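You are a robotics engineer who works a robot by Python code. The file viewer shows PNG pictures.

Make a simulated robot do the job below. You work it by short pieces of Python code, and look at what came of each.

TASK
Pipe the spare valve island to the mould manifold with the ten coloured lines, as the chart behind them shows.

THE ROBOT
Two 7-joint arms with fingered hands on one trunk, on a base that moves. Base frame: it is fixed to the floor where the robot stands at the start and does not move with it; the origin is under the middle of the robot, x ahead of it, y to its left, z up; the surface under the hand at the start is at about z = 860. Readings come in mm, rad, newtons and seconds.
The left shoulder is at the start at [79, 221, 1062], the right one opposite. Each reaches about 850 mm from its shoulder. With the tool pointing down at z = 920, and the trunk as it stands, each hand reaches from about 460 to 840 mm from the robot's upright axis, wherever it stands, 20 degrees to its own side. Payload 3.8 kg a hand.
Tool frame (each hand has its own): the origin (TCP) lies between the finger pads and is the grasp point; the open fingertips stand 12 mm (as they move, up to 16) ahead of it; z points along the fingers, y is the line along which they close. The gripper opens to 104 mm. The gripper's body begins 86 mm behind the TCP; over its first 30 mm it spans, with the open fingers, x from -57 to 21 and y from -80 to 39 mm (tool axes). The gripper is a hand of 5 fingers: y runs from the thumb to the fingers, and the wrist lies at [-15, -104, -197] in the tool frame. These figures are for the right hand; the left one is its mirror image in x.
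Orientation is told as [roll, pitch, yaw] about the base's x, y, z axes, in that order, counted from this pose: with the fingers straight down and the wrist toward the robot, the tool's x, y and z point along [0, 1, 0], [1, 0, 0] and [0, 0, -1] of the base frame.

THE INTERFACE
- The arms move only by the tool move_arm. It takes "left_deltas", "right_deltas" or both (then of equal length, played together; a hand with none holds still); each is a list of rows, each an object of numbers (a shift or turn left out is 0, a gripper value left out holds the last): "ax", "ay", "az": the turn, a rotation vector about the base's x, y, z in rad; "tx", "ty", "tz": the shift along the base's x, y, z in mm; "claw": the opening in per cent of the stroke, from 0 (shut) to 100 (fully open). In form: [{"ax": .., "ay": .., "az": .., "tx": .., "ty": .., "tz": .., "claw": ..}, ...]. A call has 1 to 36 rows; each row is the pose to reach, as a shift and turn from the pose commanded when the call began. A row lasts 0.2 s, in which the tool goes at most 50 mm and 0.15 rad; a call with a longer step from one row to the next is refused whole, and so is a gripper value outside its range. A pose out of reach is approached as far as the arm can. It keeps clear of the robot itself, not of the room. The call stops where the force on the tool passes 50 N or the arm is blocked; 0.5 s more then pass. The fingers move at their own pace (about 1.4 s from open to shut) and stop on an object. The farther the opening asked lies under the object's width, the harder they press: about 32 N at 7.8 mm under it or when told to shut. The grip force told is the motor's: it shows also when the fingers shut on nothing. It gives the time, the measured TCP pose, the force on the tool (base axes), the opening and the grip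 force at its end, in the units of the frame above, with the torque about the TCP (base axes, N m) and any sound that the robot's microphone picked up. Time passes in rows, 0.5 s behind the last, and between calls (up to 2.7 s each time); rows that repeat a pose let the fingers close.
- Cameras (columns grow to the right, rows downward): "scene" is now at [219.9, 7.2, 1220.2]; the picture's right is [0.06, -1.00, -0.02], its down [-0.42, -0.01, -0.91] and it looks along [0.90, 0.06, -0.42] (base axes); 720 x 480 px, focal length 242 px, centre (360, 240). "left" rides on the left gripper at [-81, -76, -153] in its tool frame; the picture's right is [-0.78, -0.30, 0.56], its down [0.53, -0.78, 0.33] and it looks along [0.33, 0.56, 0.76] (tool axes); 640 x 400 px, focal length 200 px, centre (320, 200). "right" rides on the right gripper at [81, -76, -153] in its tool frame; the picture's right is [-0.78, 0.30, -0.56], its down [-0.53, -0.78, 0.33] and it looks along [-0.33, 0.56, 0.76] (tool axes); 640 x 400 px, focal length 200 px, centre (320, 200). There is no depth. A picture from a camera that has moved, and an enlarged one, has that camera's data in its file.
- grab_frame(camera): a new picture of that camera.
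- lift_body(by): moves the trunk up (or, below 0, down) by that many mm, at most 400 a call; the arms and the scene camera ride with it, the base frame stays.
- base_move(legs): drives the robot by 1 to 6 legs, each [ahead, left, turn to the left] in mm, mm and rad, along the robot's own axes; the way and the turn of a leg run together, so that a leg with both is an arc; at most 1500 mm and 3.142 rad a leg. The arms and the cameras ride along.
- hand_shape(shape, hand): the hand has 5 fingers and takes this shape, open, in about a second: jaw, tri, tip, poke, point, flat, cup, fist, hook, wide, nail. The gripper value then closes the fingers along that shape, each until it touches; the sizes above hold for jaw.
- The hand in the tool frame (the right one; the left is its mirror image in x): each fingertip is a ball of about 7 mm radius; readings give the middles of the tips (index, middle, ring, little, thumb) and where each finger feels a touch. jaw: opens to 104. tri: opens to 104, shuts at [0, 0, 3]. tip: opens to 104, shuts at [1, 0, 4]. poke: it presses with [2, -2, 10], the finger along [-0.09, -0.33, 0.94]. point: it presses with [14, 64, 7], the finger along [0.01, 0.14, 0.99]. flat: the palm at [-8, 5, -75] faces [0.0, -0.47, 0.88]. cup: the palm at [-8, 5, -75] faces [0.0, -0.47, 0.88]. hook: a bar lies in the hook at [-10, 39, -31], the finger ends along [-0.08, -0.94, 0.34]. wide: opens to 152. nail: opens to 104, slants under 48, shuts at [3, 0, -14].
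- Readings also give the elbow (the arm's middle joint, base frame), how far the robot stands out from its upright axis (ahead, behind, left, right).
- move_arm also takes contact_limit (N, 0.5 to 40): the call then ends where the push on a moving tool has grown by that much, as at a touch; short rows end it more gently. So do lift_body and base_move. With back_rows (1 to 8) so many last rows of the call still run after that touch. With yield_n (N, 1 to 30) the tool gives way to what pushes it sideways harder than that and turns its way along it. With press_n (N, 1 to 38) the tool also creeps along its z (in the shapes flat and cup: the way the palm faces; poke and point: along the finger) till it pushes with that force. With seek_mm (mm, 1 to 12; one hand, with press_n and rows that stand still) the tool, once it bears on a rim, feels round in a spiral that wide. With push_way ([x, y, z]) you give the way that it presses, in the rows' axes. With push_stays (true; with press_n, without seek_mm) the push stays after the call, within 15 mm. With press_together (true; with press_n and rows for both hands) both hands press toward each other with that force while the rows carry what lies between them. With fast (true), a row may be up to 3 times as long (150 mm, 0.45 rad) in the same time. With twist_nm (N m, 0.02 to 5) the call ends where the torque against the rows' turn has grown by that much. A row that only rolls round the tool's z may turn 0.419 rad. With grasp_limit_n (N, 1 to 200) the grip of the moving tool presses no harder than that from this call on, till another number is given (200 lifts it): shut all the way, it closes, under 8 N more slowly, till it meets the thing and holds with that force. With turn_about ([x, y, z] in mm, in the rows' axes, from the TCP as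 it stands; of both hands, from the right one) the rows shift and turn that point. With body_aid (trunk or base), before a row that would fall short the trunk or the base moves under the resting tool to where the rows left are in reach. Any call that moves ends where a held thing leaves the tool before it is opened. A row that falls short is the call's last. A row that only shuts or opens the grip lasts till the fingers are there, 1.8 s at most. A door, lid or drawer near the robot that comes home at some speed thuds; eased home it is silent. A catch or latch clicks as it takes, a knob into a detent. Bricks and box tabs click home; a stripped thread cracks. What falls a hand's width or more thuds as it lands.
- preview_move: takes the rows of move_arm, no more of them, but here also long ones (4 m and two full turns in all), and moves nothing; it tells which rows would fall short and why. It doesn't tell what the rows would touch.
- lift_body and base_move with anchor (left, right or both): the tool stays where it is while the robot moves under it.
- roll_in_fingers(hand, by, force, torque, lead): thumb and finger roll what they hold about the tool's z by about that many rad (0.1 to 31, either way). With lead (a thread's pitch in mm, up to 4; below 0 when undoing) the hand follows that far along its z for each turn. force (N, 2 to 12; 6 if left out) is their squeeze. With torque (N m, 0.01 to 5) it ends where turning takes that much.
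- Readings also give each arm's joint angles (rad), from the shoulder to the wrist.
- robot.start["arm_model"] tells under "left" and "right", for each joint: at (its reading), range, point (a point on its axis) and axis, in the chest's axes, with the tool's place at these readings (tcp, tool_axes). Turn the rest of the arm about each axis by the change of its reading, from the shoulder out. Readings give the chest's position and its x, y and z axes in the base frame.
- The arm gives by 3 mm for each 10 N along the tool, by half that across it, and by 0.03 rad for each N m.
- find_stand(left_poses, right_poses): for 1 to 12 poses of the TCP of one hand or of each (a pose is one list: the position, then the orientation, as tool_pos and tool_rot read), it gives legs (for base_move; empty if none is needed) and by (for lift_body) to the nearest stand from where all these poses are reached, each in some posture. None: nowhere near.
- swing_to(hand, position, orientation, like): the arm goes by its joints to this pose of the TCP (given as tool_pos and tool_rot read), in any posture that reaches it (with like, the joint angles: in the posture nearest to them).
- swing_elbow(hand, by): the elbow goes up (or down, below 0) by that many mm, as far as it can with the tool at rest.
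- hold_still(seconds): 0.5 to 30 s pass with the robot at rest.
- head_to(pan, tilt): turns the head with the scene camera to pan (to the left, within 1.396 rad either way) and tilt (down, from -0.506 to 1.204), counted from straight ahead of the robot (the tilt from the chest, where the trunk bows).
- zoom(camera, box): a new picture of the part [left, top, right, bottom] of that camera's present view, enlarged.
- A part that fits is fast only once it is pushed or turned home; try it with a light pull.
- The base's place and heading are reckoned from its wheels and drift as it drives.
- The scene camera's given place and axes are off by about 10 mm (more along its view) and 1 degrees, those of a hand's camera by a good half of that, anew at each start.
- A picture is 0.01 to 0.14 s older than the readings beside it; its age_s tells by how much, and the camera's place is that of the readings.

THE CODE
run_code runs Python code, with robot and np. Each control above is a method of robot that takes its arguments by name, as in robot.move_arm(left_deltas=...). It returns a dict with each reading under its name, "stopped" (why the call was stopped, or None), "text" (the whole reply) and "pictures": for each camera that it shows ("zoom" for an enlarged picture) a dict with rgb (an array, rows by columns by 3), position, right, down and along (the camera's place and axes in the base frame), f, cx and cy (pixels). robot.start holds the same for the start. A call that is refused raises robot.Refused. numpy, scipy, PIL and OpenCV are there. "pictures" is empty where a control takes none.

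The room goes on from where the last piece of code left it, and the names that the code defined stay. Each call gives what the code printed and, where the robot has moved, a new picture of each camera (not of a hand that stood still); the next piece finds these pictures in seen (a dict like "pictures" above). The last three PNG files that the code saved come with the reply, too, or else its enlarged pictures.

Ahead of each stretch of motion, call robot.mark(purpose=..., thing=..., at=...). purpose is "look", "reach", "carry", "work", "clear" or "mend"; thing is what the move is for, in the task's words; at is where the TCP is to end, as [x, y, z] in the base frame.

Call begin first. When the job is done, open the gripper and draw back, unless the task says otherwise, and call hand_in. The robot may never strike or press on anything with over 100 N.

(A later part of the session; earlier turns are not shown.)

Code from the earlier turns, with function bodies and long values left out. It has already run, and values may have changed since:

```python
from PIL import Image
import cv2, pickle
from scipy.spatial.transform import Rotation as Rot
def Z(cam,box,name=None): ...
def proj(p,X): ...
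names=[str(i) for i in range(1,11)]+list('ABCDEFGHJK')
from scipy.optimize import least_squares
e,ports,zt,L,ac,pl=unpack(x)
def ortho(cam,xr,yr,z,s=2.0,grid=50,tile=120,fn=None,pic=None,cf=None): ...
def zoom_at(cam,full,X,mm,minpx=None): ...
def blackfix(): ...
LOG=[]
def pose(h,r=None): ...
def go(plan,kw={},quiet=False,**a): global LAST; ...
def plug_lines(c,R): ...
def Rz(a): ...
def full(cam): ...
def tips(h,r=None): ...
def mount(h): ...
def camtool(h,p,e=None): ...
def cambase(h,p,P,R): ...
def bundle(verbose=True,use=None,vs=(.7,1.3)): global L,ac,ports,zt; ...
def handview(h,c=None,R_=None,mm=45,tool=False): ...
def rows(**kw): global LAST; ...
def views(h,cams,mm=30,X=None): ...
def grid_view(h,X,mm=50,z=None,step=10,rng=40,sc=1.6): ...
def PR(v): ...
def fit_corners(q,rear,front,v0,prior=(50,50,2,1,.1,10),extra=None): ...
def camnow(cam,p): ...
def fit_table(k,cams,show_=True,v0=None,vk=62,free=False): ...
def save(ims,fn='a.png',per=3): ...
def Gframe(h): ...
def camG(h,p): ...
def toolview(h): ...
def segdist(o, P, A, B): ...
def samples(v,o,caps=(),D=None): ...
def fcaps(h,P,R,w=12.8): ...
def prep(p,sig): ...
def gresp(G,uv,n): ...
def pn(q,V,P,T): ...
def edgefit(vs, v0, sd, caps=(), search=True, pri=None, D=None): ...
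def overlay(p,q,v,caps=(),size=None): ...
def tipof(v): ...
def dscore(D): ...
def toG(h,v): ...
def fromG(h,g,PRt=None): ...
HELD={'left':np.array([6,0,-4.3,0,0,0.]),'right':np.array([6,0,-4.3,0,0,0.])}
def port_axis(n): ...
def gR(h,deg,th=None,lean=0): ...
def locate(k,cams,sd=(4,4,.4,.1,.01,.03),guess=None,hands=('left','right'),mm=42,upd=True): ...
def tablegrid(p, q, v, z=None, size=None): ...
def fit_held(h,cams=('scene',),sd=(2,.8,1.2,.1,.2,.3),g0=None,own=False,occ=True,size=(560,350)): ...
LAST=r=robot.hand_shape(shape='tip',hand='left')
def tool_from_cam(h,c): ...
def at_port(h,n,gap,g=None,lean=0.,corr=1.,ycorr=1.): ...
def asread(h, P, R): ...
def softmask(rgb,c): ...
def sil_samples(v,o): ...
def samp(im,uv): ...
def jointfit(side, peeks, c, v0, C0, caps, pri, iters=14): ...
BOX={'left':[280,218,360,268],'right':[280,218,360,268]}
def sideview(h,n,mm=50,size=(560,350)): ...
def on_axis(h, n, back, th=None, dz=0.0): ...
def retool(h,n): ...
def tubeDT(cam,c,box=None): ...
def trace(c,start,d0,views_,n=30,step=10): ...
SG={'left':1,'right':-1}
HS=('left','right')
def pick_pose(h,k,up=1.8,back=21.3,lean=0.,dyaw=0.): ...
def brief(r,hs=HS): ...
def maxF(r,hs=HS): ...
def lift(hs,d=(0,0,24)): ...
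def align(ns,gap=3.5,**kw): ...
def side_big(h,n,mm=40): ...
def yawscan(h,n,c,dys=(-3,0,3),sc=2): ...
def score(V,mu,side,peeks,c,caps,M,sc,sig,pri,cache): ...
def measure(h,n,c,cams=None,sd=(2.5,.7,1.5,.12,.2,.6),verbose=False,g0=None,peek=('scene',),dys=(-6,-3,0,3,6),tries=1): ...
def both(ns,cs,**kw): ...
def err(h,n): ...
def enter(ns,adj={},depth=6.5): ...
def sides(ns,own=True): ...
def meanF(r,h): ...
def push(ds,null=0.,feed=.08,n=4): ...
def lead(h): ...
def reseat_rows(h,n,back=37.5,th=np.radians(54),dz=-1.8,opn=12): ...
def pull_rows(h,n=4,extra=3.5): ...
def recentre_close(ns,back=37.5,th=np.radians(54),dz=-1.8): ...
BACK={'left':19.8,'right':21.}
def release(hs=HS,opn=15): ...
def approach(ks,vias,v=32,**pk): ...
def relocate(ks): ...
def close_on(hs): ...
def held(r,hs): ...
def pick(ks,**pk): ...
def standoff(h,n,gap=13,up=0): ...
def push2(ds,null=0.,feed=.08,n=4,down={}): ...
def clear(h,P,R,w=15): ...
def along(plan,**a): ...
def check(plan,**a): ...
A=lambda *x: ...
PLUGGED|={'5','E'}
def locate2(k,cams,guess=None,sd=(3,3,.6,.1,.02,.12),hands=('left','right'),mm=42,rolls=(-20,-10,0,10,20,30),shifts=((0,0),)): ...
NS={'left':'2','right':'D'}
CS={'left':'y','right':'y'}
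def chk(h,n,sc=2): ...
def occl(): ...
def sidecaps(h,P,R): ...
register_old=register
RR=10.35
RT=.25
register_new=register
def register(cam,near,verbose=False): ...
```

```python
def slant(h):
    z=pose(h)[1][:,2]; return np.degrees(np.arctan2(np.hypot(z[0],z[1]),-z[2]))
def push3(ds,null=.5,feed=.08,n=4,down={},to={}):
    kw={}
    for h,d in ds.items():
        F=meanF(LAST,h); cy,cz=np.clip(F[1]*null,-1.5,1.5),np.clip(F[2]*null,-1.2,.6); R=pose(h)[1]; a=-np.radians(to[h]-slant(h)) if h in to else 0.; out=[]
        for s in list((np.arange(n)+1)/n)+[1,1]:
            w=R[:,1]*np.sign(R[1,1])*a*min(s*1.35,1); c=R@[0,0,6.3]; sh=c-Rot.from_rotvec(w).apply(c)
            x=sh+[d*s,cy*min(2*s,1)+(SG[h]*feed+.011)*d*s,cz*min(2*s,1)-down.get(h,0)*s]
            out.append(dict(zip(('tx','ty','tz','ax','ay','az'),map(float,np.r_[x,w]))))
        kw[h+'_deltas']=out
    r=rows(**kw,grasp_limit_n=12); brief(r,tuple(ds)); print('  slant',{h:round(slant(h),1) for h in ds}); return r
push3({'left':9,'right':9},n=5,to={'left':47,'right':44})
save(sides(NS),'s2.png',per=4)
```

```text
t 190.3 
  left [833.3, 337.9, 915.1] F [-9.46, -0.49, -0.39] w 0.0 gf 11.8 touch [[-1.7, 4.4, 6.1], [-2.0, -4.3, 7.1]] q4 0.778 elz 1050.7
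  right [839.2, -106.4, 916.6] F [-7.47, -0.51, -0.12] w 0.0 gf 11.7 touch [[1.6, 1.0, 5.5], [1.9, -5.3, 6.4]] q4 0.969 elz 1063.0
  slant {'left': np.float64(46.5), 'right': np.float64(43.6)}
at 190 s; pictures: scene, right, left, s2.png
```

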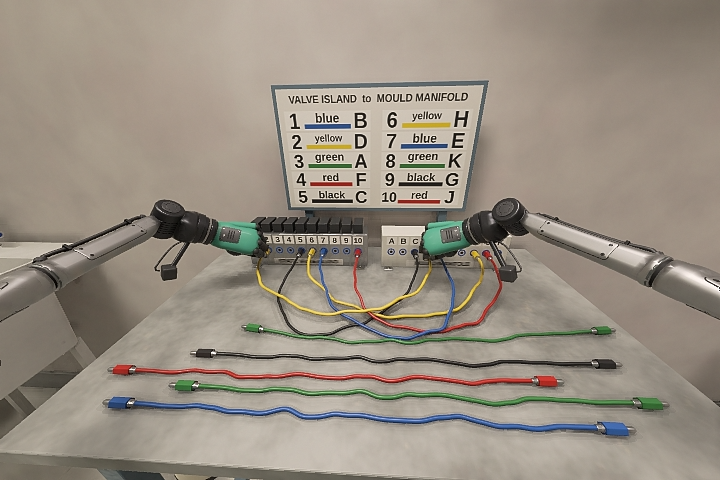

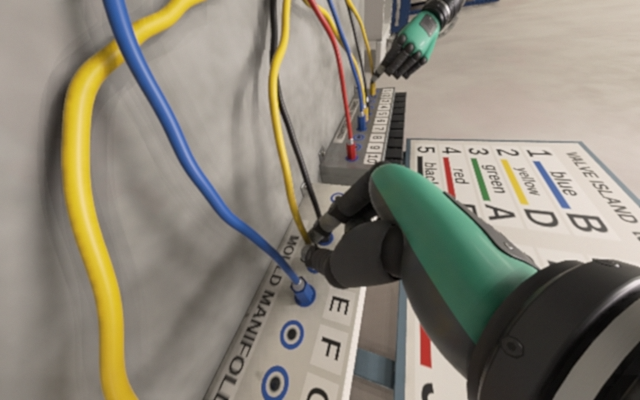

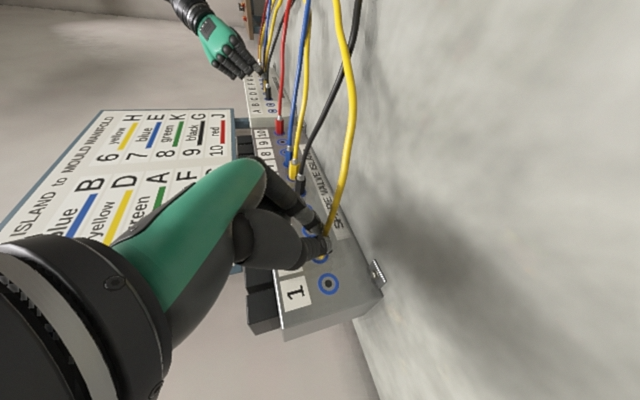

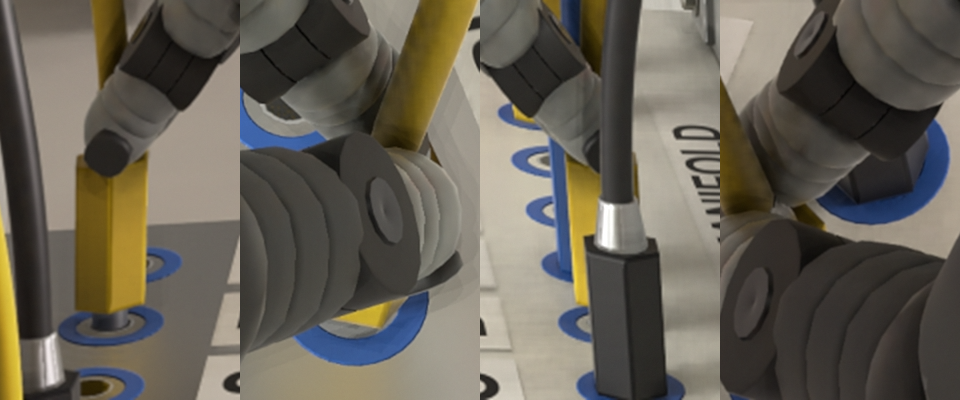

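```python
push3({'left':10,'right':11},down={'left':.6,'right':.3})
save(sides(NS),'s2.png',per=4)
```

```text
t 191.5  heard: snap, snap
  left [839.4, 338.7, 917.2] F [-15.79, -1.22, -0.1] w 0.0 gf 12.1 touch [[-1.0, 4.6, 6.3], [-1.4, -4.2, 6.7]] q4 0.672 elz 1051.7
  right [844.6, -106.7, 917.2] F [-17.24, 0.2, 0.58] w 0.0 gf 12.1 touch [[2.4, 1.1, 6.2], [1.6, -6.8, 5.9]] q4 0.876 elz 1062.4
  slant {'left': np.float64(46.4), 'right': np.float64(43.4)}
at 192 s; pictures: scene, right, left, s2.png
```

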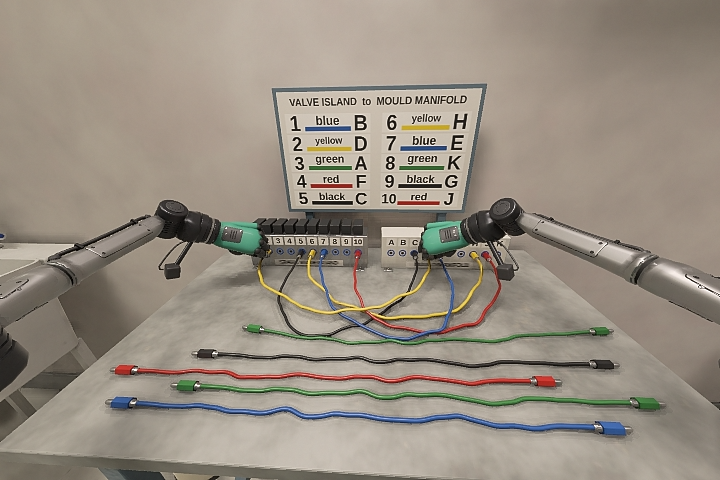

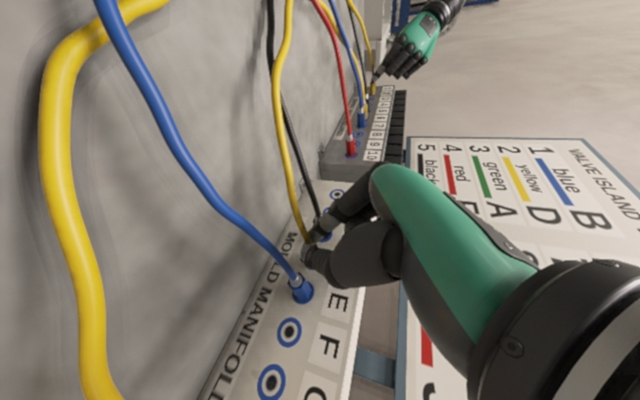

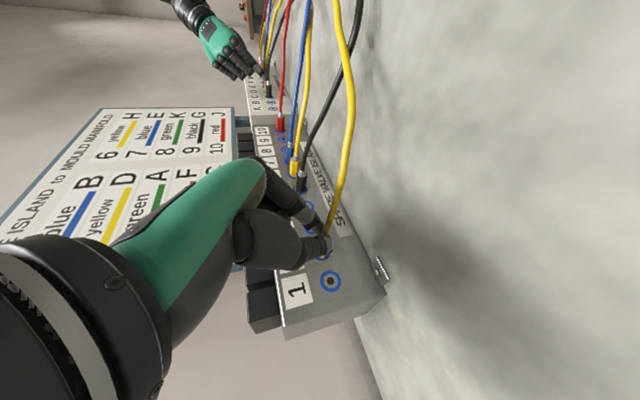

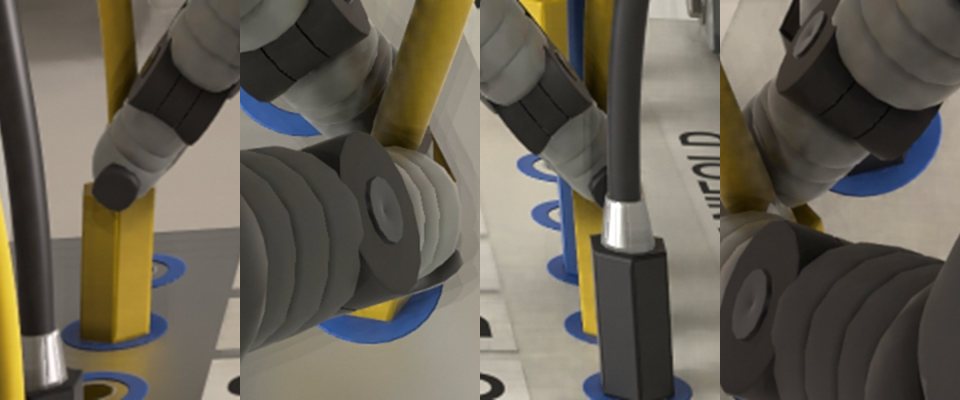

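```python
robot.mark(purpose='work',thing='second yellow line, light pull check at 2 and D',at=[float(x) for x in pose('left')[0]-[8,0,0]])
r=rows(left_deltas=pull_rows('left',5,4),right_deltas=pull_rows('right',5,4)); brief(r)
save(sides(NS),'s2.png',per=4)
ims=[]
for k,g in (('g1L',(626,271,87)),('g1R',(651,-402,-84))):
    ims+=locate2(k,('scene',),guess=g,sd=(5,5,.5,.15,.02,.05),rolls=(0,),shifts=((0,0),(2,2),(-2,-2)))[2]
save(ims,per=2)
ortho('scene',(400,920),(-500,560),zt-3,1.3,fn='o.png')
```

```text
t 192.6 
  left [836.7, 337.8, 915.3] F [2.36, -1.08, 1.47] w 0.0 gf 11.6 touch [[-0.9, 3.9, 6.1], [-1.4, -3.6, 7.5]] q4 0.784 elz 1050.5
  right [842.4, -107.7, 915.8] F [2.62, 1.21, 1.43] w 0.0 gf 12.2 touch [[2.2, 0.8, 5.9], [0.7, -6.2, 6.4]] q4 0.97 elz 1065.1
g1L [623.9 269.3 867.2] [82.8 -0.3  1.4] moved [-2.1 -1.7] [(93, 112)] [0.83, 0.83, 0.83]
g1R [ 653.1 -400.5  867.2] [-83.2   0.1  -1.4] moved [2.1 1.5] [(93, 108)] [0.86, 0.86, 0.86]
at 193 s; pictures: scene, s2.png, a.png, o.png
```

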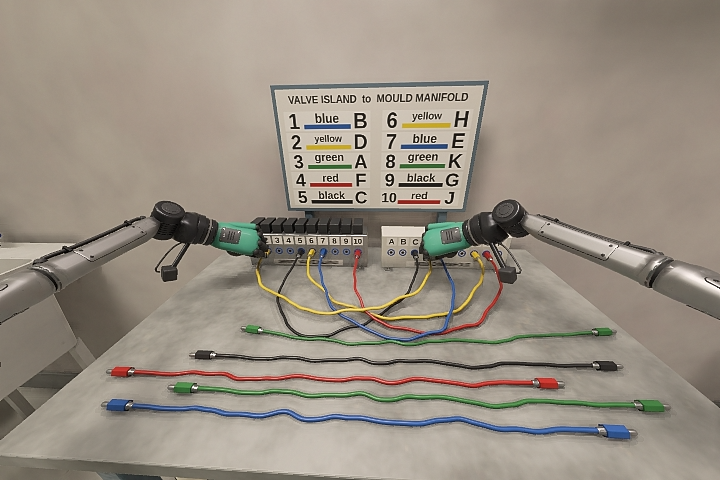

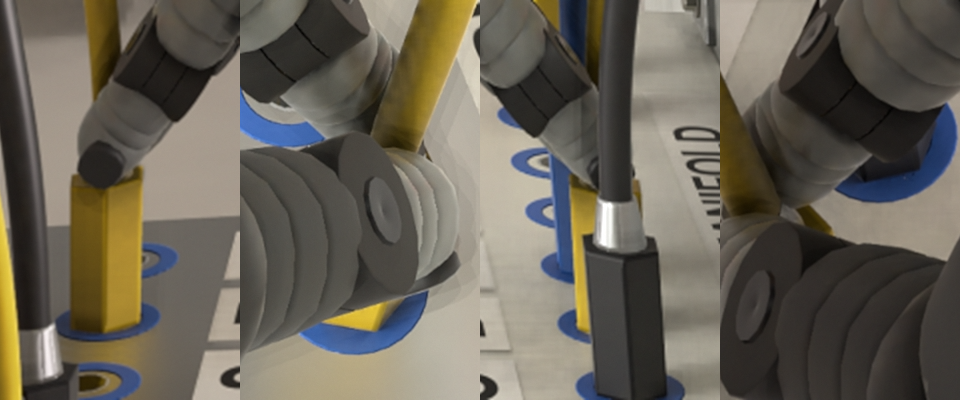

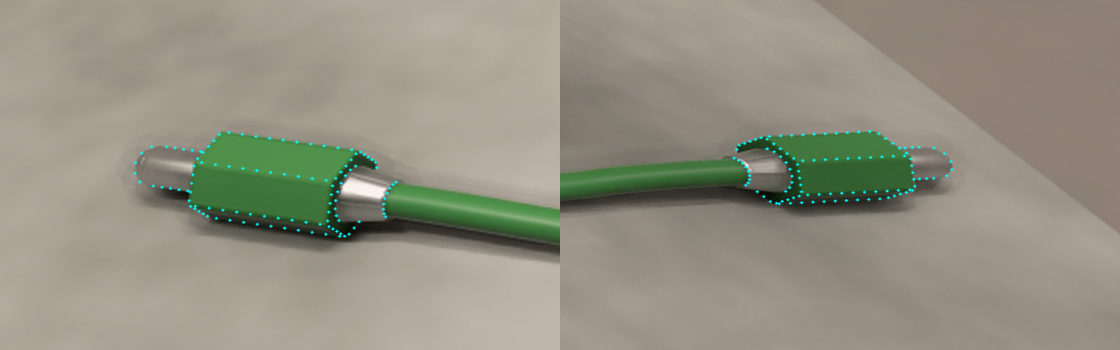

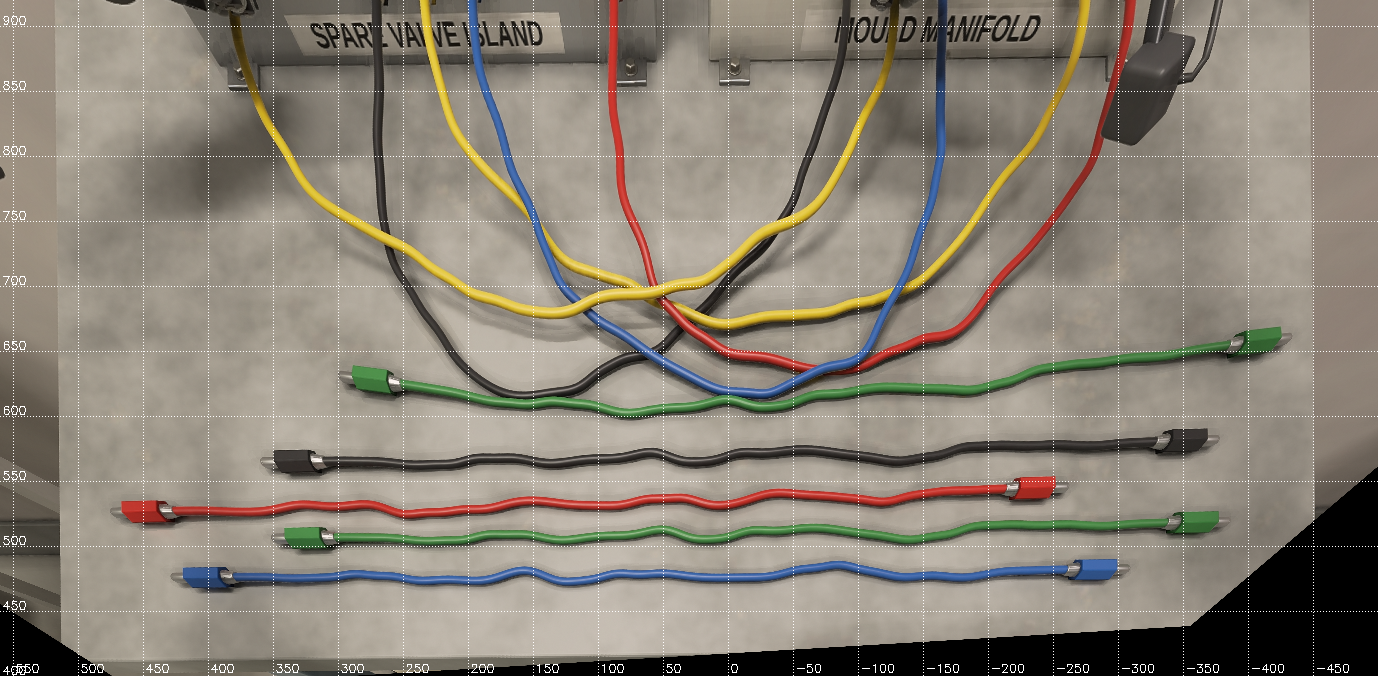

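```python
PLUGGED|={'2','D'}
KS={'left':'g1L','right':'g1R'}
V={'left':[(A(715,290,978),gR('left',42))],'right':[(A(735,-250,978),gR('right',-42))]}
T={h:pick_pose(h,k,back=BACK[h]) for h,k in KS.items()}
def reachok(plan,**a):
    rw,o=along(plan,**a); t=robot.preview_move(**rw)['text']; print(t.split('left fingertips')[0].split('right fingertips')[0][:700],{h:(len(o[h]),int(min(clear(h,*x) for x in o[h]))) for h in o}); return t.startswith('every row')
if reachok({h:[(pose(h)[0]+[-12,0,30],pose(h)[1])]+V[h]+[(T[h][0]+[0,0,45],T[h][1]),(T[h][0]+[0,0,9],T[h][1]),T[h]] for h in T},v=32,smooth=1.5):
    robot.mark(purpose='clear',thing='yellow line in 2 and D',at=[float(x) for x in pose('left')[0]+[-12,0,30]])
    release()
    robot.mark(purpose='reach',thing='far green line, both plugs',at=[float(x) for x in T['left'][0]])
    approach(KS,V)
    save(relocate(KS),per=2)
```

```text
every row is in reach
 {'left': (18, 30), 'right': (18, 27)}
t 197.8 
  left [620.6, 245.2, 878.9] F [-1.1, -0.8, 0.0] w 19.1 gf 0.1 touch [] q4 2.054 elz 1104.0
  right [650.2, -378.1, 881.5] F [0.1, -0.3, 0.7] w 15.0 gf 0.1 touch [] q4 1.998 elz 1105.9
g1L [623.3 268.2 866.2] [81.9 -0.2  0.2] moved [-0.6 -1.1] [(52, 65)]
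g1R [ 654.5 -400.9  867.4] [-82.8   0.1   0.4] moved [ 1.4 -0.4] [(55, 69)]
at 198 s; pictures: scene, right, left, a.png
```

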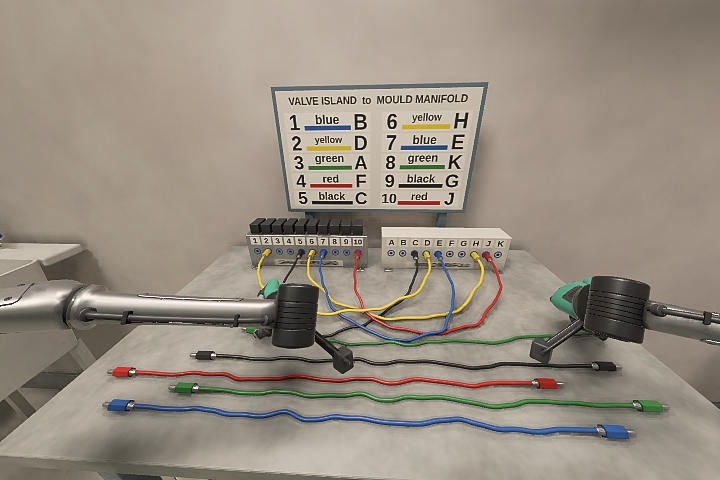

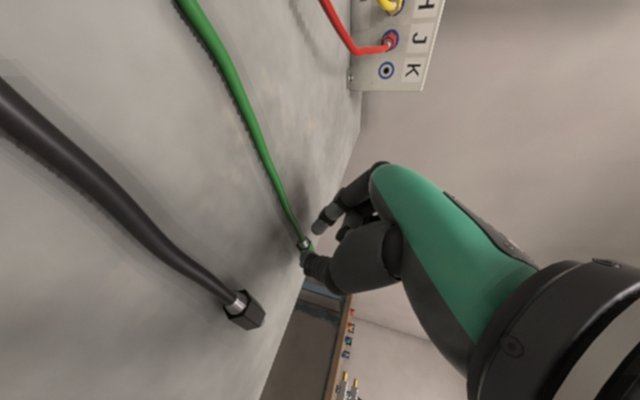

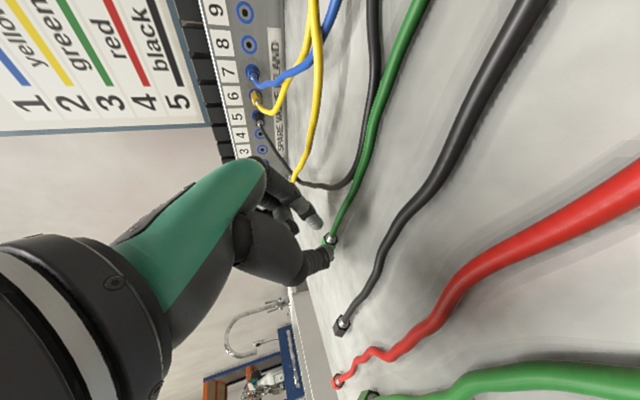

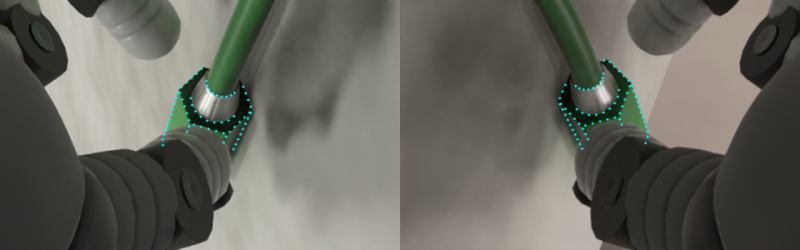

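```python
ok=pick(KS); print(ok)
save([Z(h,BOX[h])['rgb'] for h in HS],per=2)
NS={'left':'8','right':'K'}; CS={'left':'g','right':'g'}
pl,pr=pose('left')[0],pose('right')[0]
plan={'left':[(pl+[0,-3,18],gR('left',82,48)),(A(618,232,965),gR('left',75,55)),(A(635,198,1040),gR('left',54,60)),(A(712,162,1035),gR('left',20,60)),(A(770,146,975),gR('left',3,54)),standoff('left','8',13,16)],
      'right':[(pr+[0,3,18],gR('right',-82,48)),(A(640,-364,965),gR('right',-75,55)),(A(642,-346,1040),gR('right',-54,60)),(A(712,-318,1035),gR('right',-20,60)),(A(770,-302,975),gR('right',-3,54)),standoff('right','K',13,16)]}
def spacing(plan,**a):
    rw,o=along(plan,**a); print([int(np.linalg.norm(a[0]-b[0])) for a,b in zip(o['left'],o['right'])], np.linalg.norm(pose('left')[0]-pose('right')[0]).round())
spacing(plan,v=19,w=.085); reachok(plan,v=19,w=.085)
```

```text
t 201.3 
  left [619.3, 245.4, 871.7] F [0.0, -0.18, 1.22] w 1.8 gf 5.5 touch [[-1.9, 4.8, 8.0], [-1.0, -2.8, 5.0]] q4 2.066 elz 1105.5
  right [651.1, -375.5, 872.6] F [0.48, 0.15, 2.1] w 0.0 gf 4.2 touch [] q4 1.998 elz 1097.3
False
[619, 614, 610, 605, 601, 595, 585, 574, 563, 552, 541, 533, 524, 515, 507, 498, 489, 481, 474, 467, 460, 453, 448, 446, 445, 444, 444] 622.0
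every row is in reach
 {'left': (27, 54), 'right': (27, 52)}
at 201 s; pictures: scene, right, left, a.png
```

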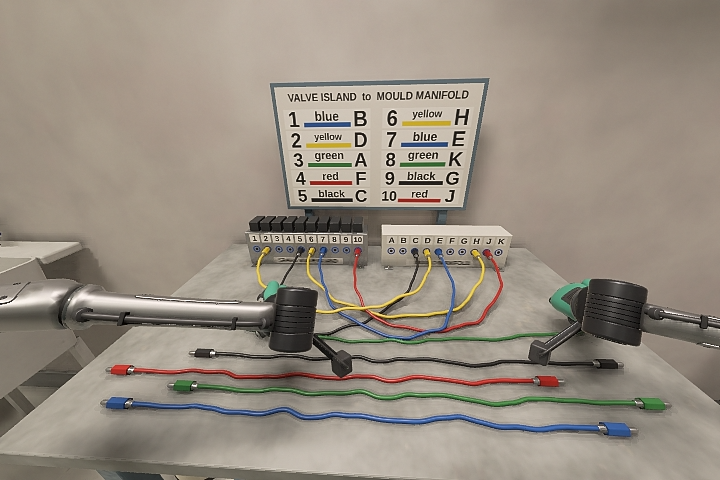

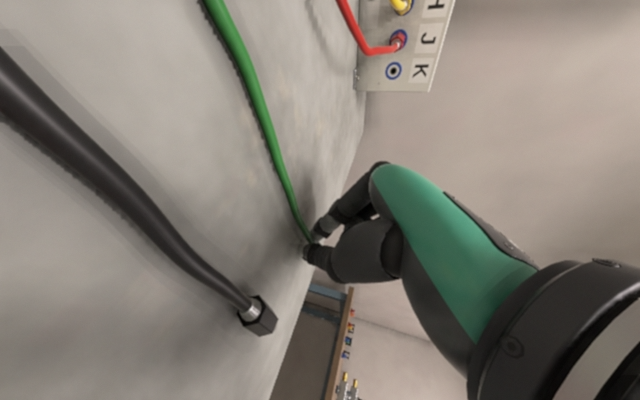

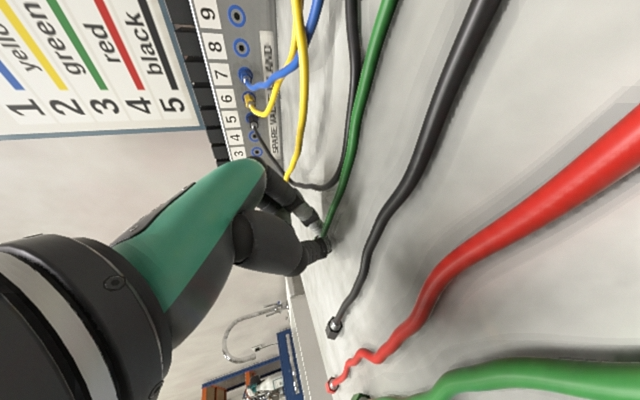

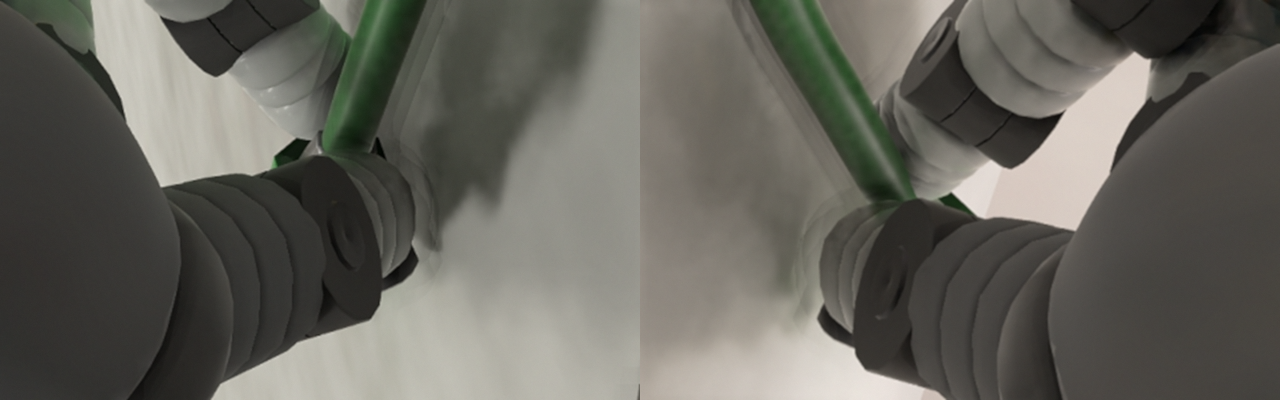

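```python
print([l for l in LAST['text'].split('\n') if 'finger' in l or 'touch' in l])
for r_ in LOG[-30:]:
    if 'right_fingertips' in r_:
        f=np.array(r_['right_fingertips']); print(r_['time'],f[0],f[4],np.linalg.norm(f[0]-f[4]).round(1),r_['right_gripper_force'],r_.get('right_touch'))
save([Z('right',[295,222,340,257])['rgb'],zoom_at('left',full('left'),pose('right')[0],40)['rgb'] if zoom_at('left',full('left'),pose('right')[0],40) else Z('right',BOX['right'])['rgb']],per=2)
```

```text
['left_fingertips: [[-0.7, 9.0, 4.9], [8.7, -2.9, -57.4], [24.4, -5.6, -63.9], [35.8, -7.5, -68.8], [-0.6, -9.1, 3.7]]', 'left_touch: [[-1.9, 4.8, 8.0], -, -, -, [-1.0, -2.8, 5.0]]', 'right_fingertips: [[0.6, 6.8, 4.9], [-9.4, -2.8, -56.2], [-25.0, -5.3, -63.2], [-37.1, -6.1, -67.8], [-1.0, -9.4, 4.4]]']
140.1 [1.1 7.9 5.4] [-0.3 -9.1  3.1] 17.2 4.3 [[-1.0, 3.5, 8.1], None, None, None, [-0.8, -3.8, 6.1]]
141.5 [1.1 7.9 5.4] [-0.3 -9.1  3.1] 17.2 4.6 [[-1.4, 4.6, 8.1], None, None, None, [-1.1, -3.6, 5.9]]
143.4 [1.1 7.9 5.4] [-0.3 -9.1  3.1] 17.2 5.3 [[-0.7, 3.8, 7.3], None, None, None, [0.1, -3.2, 6.7]]
145.2 [3.1 7.9 5.8] [ 1.1 -9.5  3. ] 17.7 5.1 [[0.8, 2.8, 7.2], None, None, None, [1.9, -3.8, 5.7]]
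146.9 [1.4 7.  4.8] [ 1.1 -9.5  3. ] 16.6 11.9 [[2.2, 4.0, 5.7], None, None, None, [1.7, -2.7, 6.2]]
148.3 [1.4 7.  4.8] [-0.3 -8.9  2.6] 16.1 4.5 [[-1.5, 4.0, 8.2], None, None, None, [0.5, -3.5, 6.7]]
149.6 [ 0.  16.1  4.4] [  0.  -16.9   3.3] 33.0 0.0 None
153.5 [ 0.  16.1  4.4] [  0.  -16.9   3.3] 33.0 0.0 None
154.4 [ 0.  16.1  4.4] [  0.  -16.9   3.3] 33.0 0.1 None
156.5 [2.  5.5 3.9] [  0.1 -10.5   3.7] 16.1 4.9 [[0.3, 1.2, 6.9], None, None, None, [-0.4, -8.9, 7.1]]
161.8 [1.8 6.4 5.1] [  0.1 -10.5   3.7] 17.0 4.1 [[0.8, 1.3, 6.4], None, None, None, [-1.3, -4.6, 7.8]]
163.2 [1.8 6.4 5.1] [  0.1 -10.5   3.7] 17.0 4.5 [[-0.2, 1.1, 7.1], None, None, None, [-0.7, -4.3, 7.5]]
165.5 [0.5 6.  5.4] [  0.1 -10.5   3.7] 16.6 5.1 [[0.6, 2.0, 7.6], None, None, None, [-1.4, -5.5, 7.6]]
167.1 [0.5 6.  5.4] [  0.1 -10.5   3.7] 16.6 5.2 [[1.2, 1.1, 5.0], None, None, None, [-0.2, -5.3, 6.7]]
168.8 [0.9 5.7 5.5] [-0.2 -9.8  3.9] 15.6 6.4 [[1.5, 2.1, 6.3], None, None, None, [0.7, -5.1, 5.5]]
170.3 [2.4 6.  5. ] [  0.7 -11.1   3.8] 17.2 4.8 [[0.1, 1.8, 7.7], None, None, None, [-1.0, -5.4, 7.5]]
171.7 [ 0.8 15.7  3.9] [  0.3 -16.    2.7] 31.7 0.1 None
175.7 [ 0.8 15.7  3.9] [  0.3 -16.    2.7] 31.7 0.0 None
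176.9 [ 0.8 15.7  3.9] [  0.3 -16.    2.7] 31.7 0.0 None
179.0 [1.2 5.7 4.5] [ -0.5 -12.3   2.5] 18.2 4.5 [[0.8, 1.2, 5.7], None, None, None, [1.2, -5.9, 5.0]]
184.9 [1.2 5.7 4.5] [  0.3 -11.6   3.2] 17.4 4.3 [[0.6, 1.1, 6.2], None, None, None, [0.4, -5.7, 6.2]]
186.5 [1.2 5.7 4.5] [  0.3 -11.6   3.2] 17.4 4.7 [[0.7, 1.0, 6.2], None, None, None, [-0.6, -6.3, 6.4]]
188.4 [0.2 6.8 5. ] [  0.3 -11.6   3.2] 18.5 8.2 [[2.3, 3.5, 6.5], None, None, None, [0.4, -6.1, 6.3]]
190.3 [1.5 6.6 5. ] [  0.9 -11.    2.8] 17.7 11.7 [[1.6, 1.0, 5.5], None, None, None, [1.9, -5.3, 6.4]]
191.5 [1.5 6.6 5. ] [  0.9 -11.    2.8] 17.7 12.1 [[2.4, 1.1, 6.2], None, None, None, [1.6, -6.8, 5.9]]
192.6 [1.5 6.6 5. ] [  0.3 -10.9   3.4] 17.6 12.2 [[2.2, 0.8, 5.9], None, None, None, [0.7, -6.2, 6.4]]
193.9 [ 1.1 14.8  4. ] [ -0.7 -16.5   2.8] 31.4 0.1 None
197.8 [ 1.1 14.8  4. ] [ -0.7 -16.5   2.8] 31.4 0.1 None
198.8 [ 1.1 14.8  4. ] [ -0.7 -16.5   2.8] 31.4 0.0 None
201.3 [0.6 6.8 4.9] [-1.  -9.4  4.4] 16.3 4.2 None
at 201 s; pictures: a.png
```

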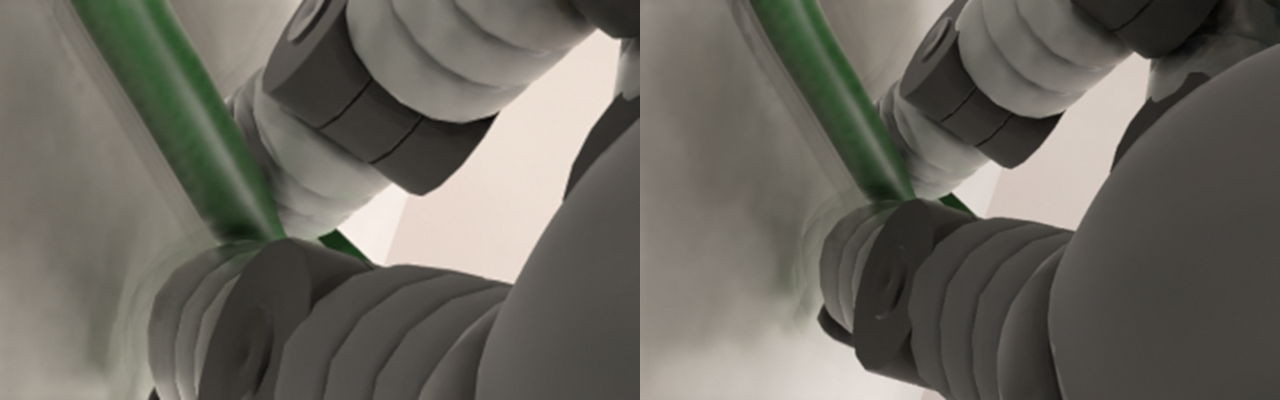

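```python
robot.mark(purpose='carry',thing='far green line, to ports 8 and K',at=[float(x) for x in plan['left'][-1][0]])
r=go({h:plan[h][:1] for h in HS},v=8,w=.06,n=4,quiet=True); brief(r)
print([l for l in LAST['text'].split('\n') if 'finger' in l or 'touch' in l])
save([Z(h,BOX[h])['rgb'] for h in HS],per=2)
```

```text
t 202.6 
  left [618.9, 242.5, 889.6] F [-0.1, -0.3, -0.4] w 0.0 gf 4.5 touch [[-1.6, 2.8, 6.2], [-0.5, -3.7, 5.7]] q4 2.068 elz 1115.4
  right [651.4, -373.4, 891.0] F [0.3, -0.8, -0.4] w 0.0 gf 4.6 touch [] q4 2.012 elz 1099.2
['left_fingertips: [[-1.7, 7.9, 4.9], [8.7, -2.9, -57.4], [25.2, -5.4, -62.6], [37.6, -5.9, -69.4], [-0.8, -9.5, 3.2]]', 'left_touch: [[-1.6, 2.8, 6.2], -, -, -, [-0.5, -3.7, 5.7]]', 'right_fingertips: [[0.6, 6.8, 4.9], [-9.4, -2.8, -56.2], [-25.0, -5.3, -63.2], [-37.1, -6.1, -67.8], [-1.0, -9.4, 4.4]]']
at 203 s; pictures: scene, right, left, a.png
```

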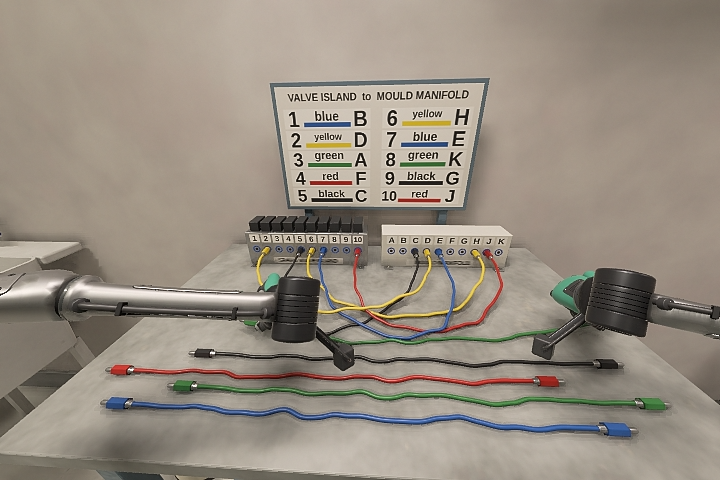

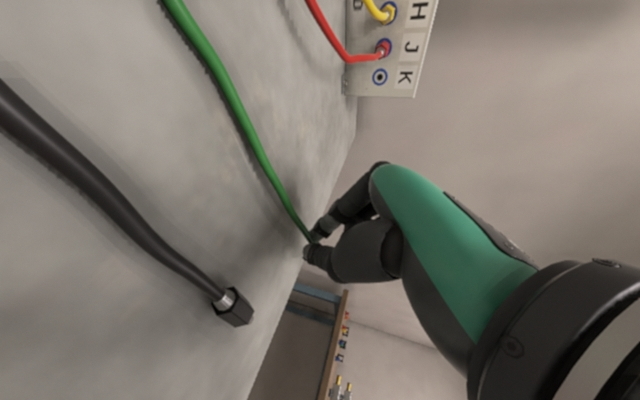

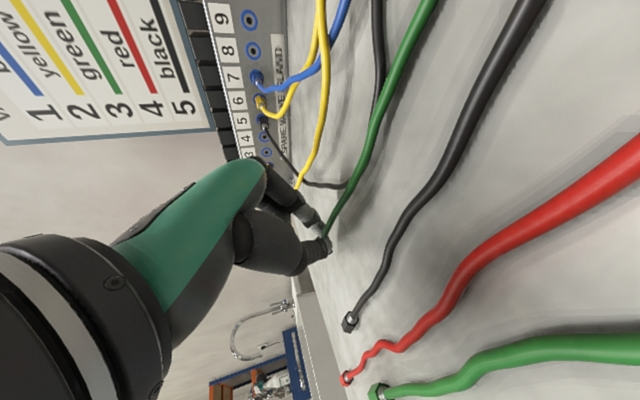

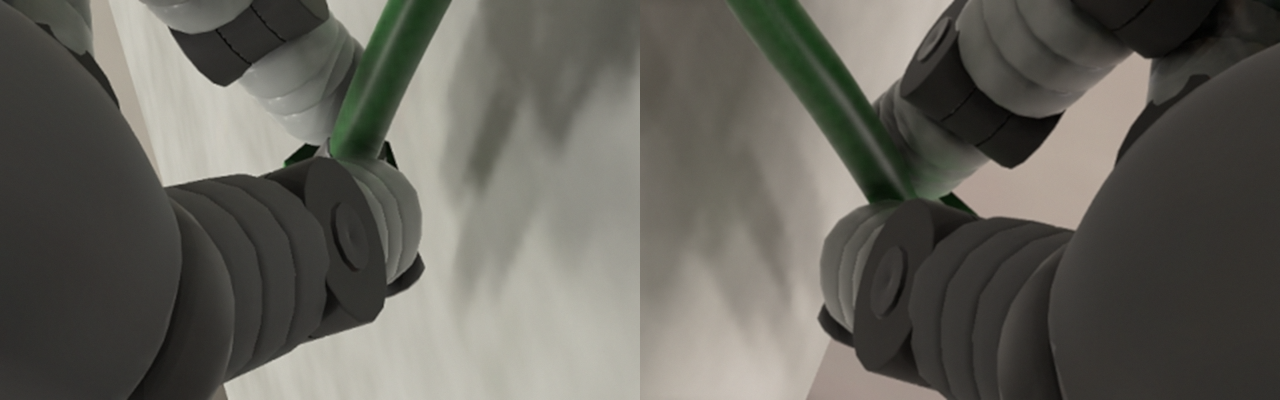

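```python
r=go({h:plan[h][1:] for h in HS},v=19,w=.085,quiet=True); brief(r)
both(NS,CS,sd=(3,.7,1.5,.12,.2,.6))
```

```text
t 208.3 
  left [811.4, 144.6, 932.0] F [0.1, 0.3, 0.4] w 0.0 gf 4.2 touch [[-1.1, 2.9, 5.8], [0.0, -5.2, 5.8]] q4 1.323 elz 1089.3
  right [814.3, -299.7, 930.5] F [0.4, -0.2, 0.1] w 0.0 gf 4.6 touch [] q4 1.021 elz 1079.5
left 8 pinch [ 2.8 -0.3 -5.8] [ 6.5 -7.7 -5.4] port-tip [ 14.2  -6.6 -21.7] axis [ 6.9 -7.7] alts -6.7:94 -6.6:95 -6.6:95 -6.7:95 -6.6:94 tool-read [-0.7  0.9 -0.7]
right K pinch [ 5.2 -1.3 -5. ] [-2.6 -6.2  3.3] port-tip [ 12.5   3.4 -22. ] axis [-1.8 -6.5] alts 3.4:130 3.4:130 3.4:130 3.4:130 3.0:128 tool-read [-0.4 -0.6  1.4]
at 208 s; pictures: scene, right, left, a.png
```

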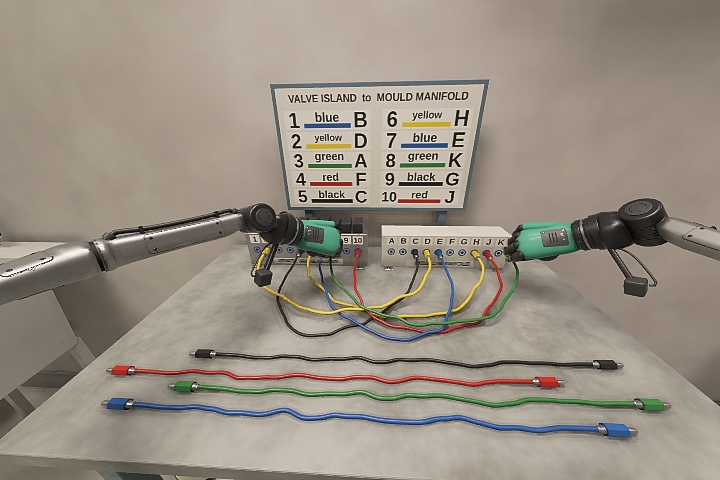

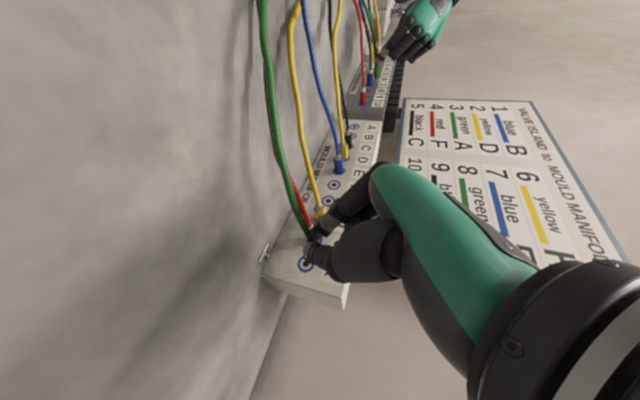

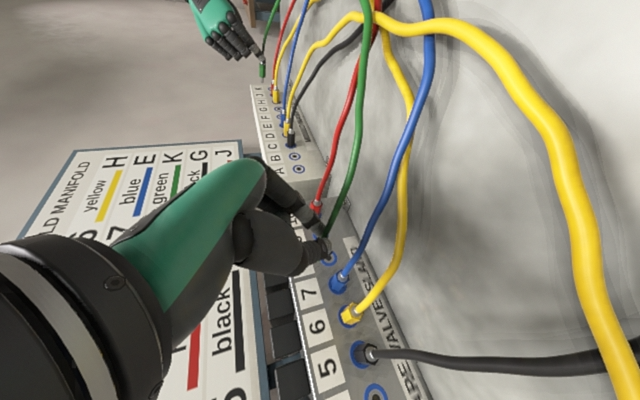

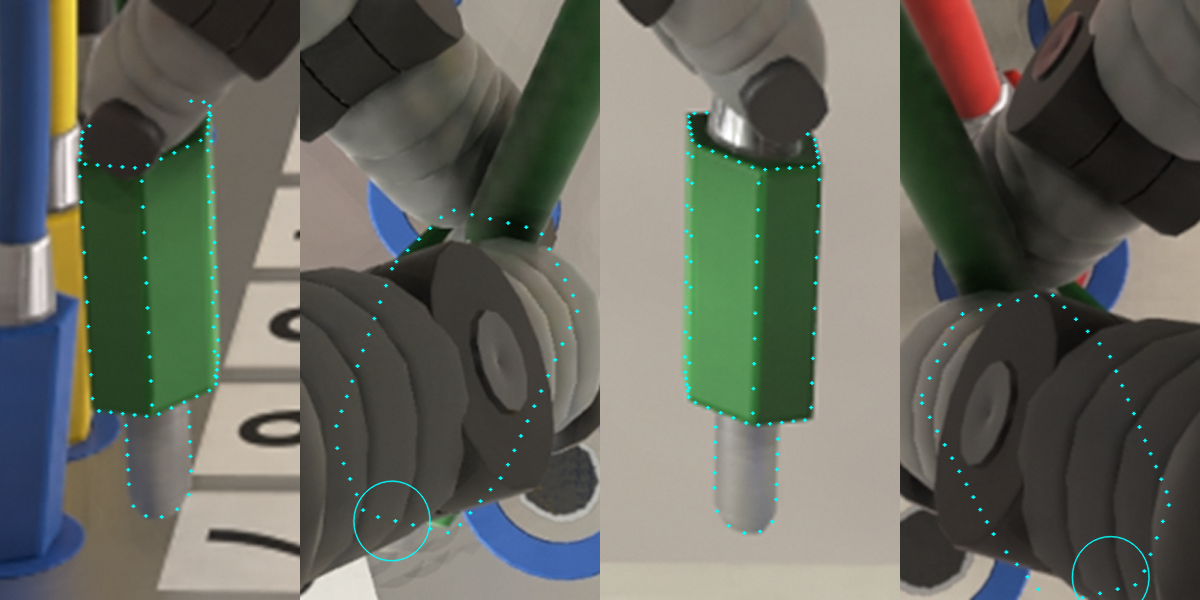

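```python
if reachok({h:[at_port(h,n,-12)] for h,n in NS.items()},v=10):
    align(NS)
    both(NS,CS,sd=(1.5,.7,1,.06,.06,.2))
    save(sides(NS),'s2.png',per=4)
```

```text
every row is in reach
 {'left': (5, 25), 'right': (5, 27)}
t 209.9 
  left [821.1, 143.2, 916.7] F [-0.1, 0.4, -0.2] w 0.0 gf 4.7 touch [[-1.0, 3.3, 6.1], [-0.1, -5.2, 6.0]] q4 1.03 elz 1072.6
  right [823.0, -299.9, 915.6] F [-0.2, 0.6, -0.9] w 0.0 gf 4.8 touch [] q4 0.721 elz 1075.0
left 8 pinch [ 2.5 -1.2 -5.6] [ 6.7 -7.8 -6.8] port-tip [ 3.7  0.6 -0.5] axis [ 0.8 -0.2] alts 0.5:102 0.5:102 0.5:102 0.6:102 0.5:102 tool-read [ 0.5  1.4 -0.1]
right K pinch [ 4.2  0.5 -4.5] [-2.8 -5.6  4.4] port-tip [ 4.3 -1.3  0. ] axis [0.4 0.8] alts -1.3:73 -1.3:74 -1.3:73 -1.3:74 -1.3:73 tool-read [0.5 0.5 0.3]
at 210 s; pictures: scene, right, left, a.png, s2.png
```

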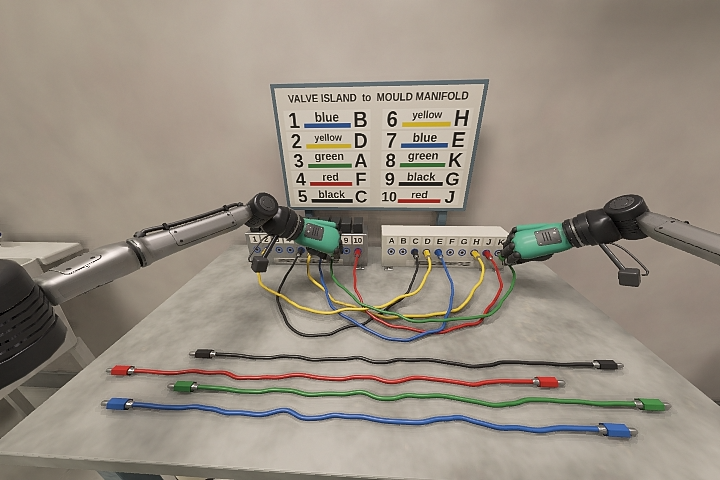

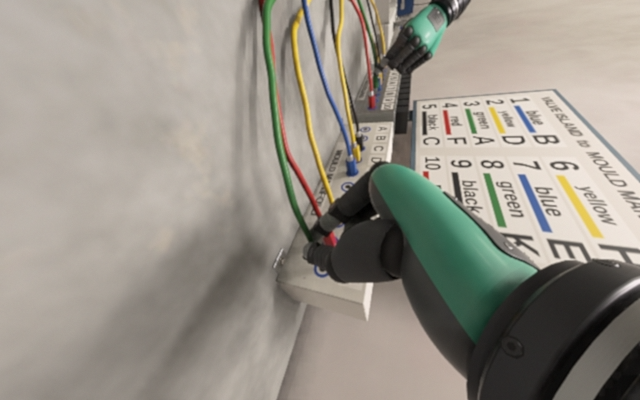

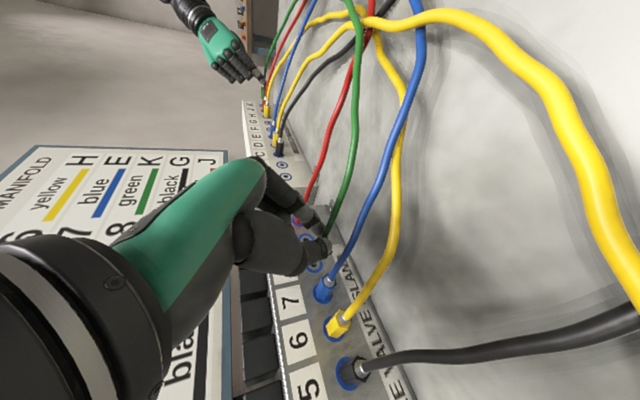

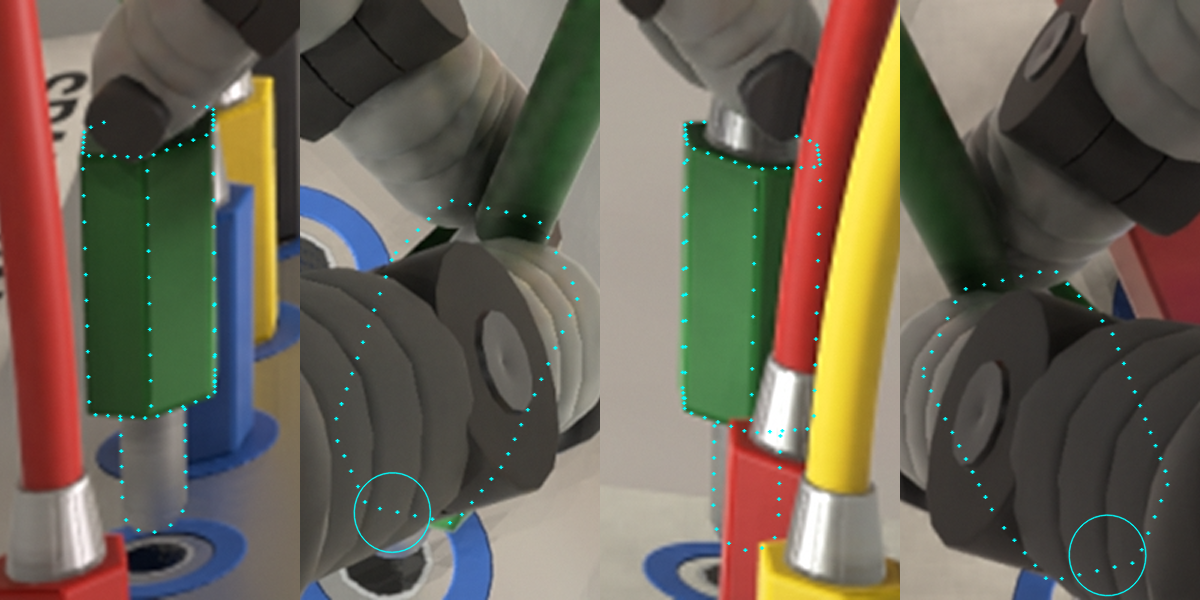

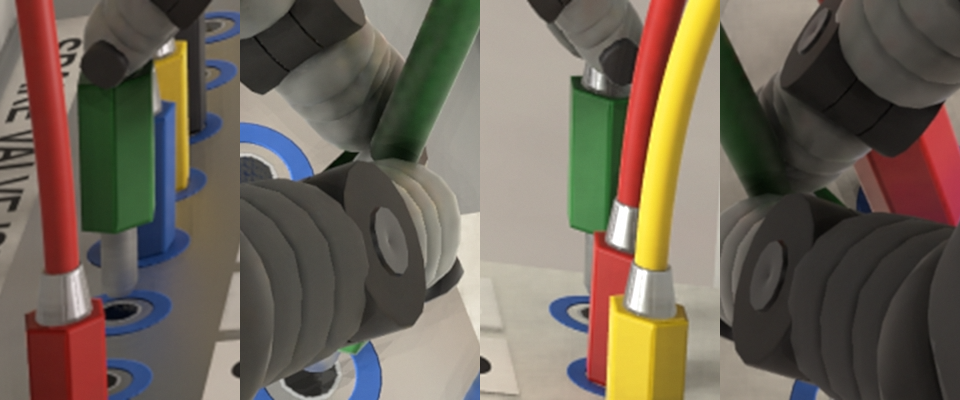

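```python
def mkheld(pinch,ang):
    g=np.r_[0,0,0,np.radians(ang)]; g[:3]=np.array(pinch)+21.5*PR(g)[:,0]; return g
def own(h,n,gs,box=[285,222,365,292],sc=1.5):
    fo,co=register(h,ports[n],True); Tl=tool_from_cam(h,co); p=Z(h,box); q={**p,**co}; q={**q,'f':q['f']*sc,'cx':q['cx']*sc,'cy':q['cy']*sc}
    im=cv2.resize((255*(p['rgb']/255.)**.75).astype(np.uint8),None,fx=sc,fy=sc,interpolation=cv2.INTER_CUBIC); a=np.linspace(0,6.28,50)
    dots=lambda X,c:[cv2.circle(im,tuple(np.round((u-.5)*16).astype(int)),20,c,-1,cv2.LINE_AA,4) for u in proj(q,X)]
    for m in names:
        if np.linalg.norm(ports[m]-ports[n])<40: dots(ports[m]+np.stack([0*a,np.cos(a),np.sin(a)],1)*RR,(255,0,255))
    for g,c in zip(gs,((0,255,255),(255,255,0),(255,0,0))):
        v=fromG(h,g,Tl); dots(v[:3]+sil_samples(v,q['position'])[0]@PR(v).T,c); print(c,'port-tip',(ports[n]-tipof(v)).round(2))
    return im
g_st=mkheld([5.2,-1.3,-5.0],[-2.6,-6.2,3.3])
save([own('right','K',[g_st,HELD['right']])],per=1)
```

```text
reg right [('J', 6, -1.0, 0.5), ('F', 14, -0.0, 0.4), ('E', 34, -0.2, 0.5), ('B', 14, -0.0, 0.5), ('A', 59, -0.1, 0.5), ('10', 18, 1.1, 1.0)] [ 0.02 -0.39  0.25  0.99 -0.17 -0.43  0.02  0.18  0.06]
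(0, 255, 255) port-tip [3.18 0.34 0.21]
(255, 255, 0) port-tip [ 4.27 -1.29  0.05]
at 210 s; pictures: a.png
```

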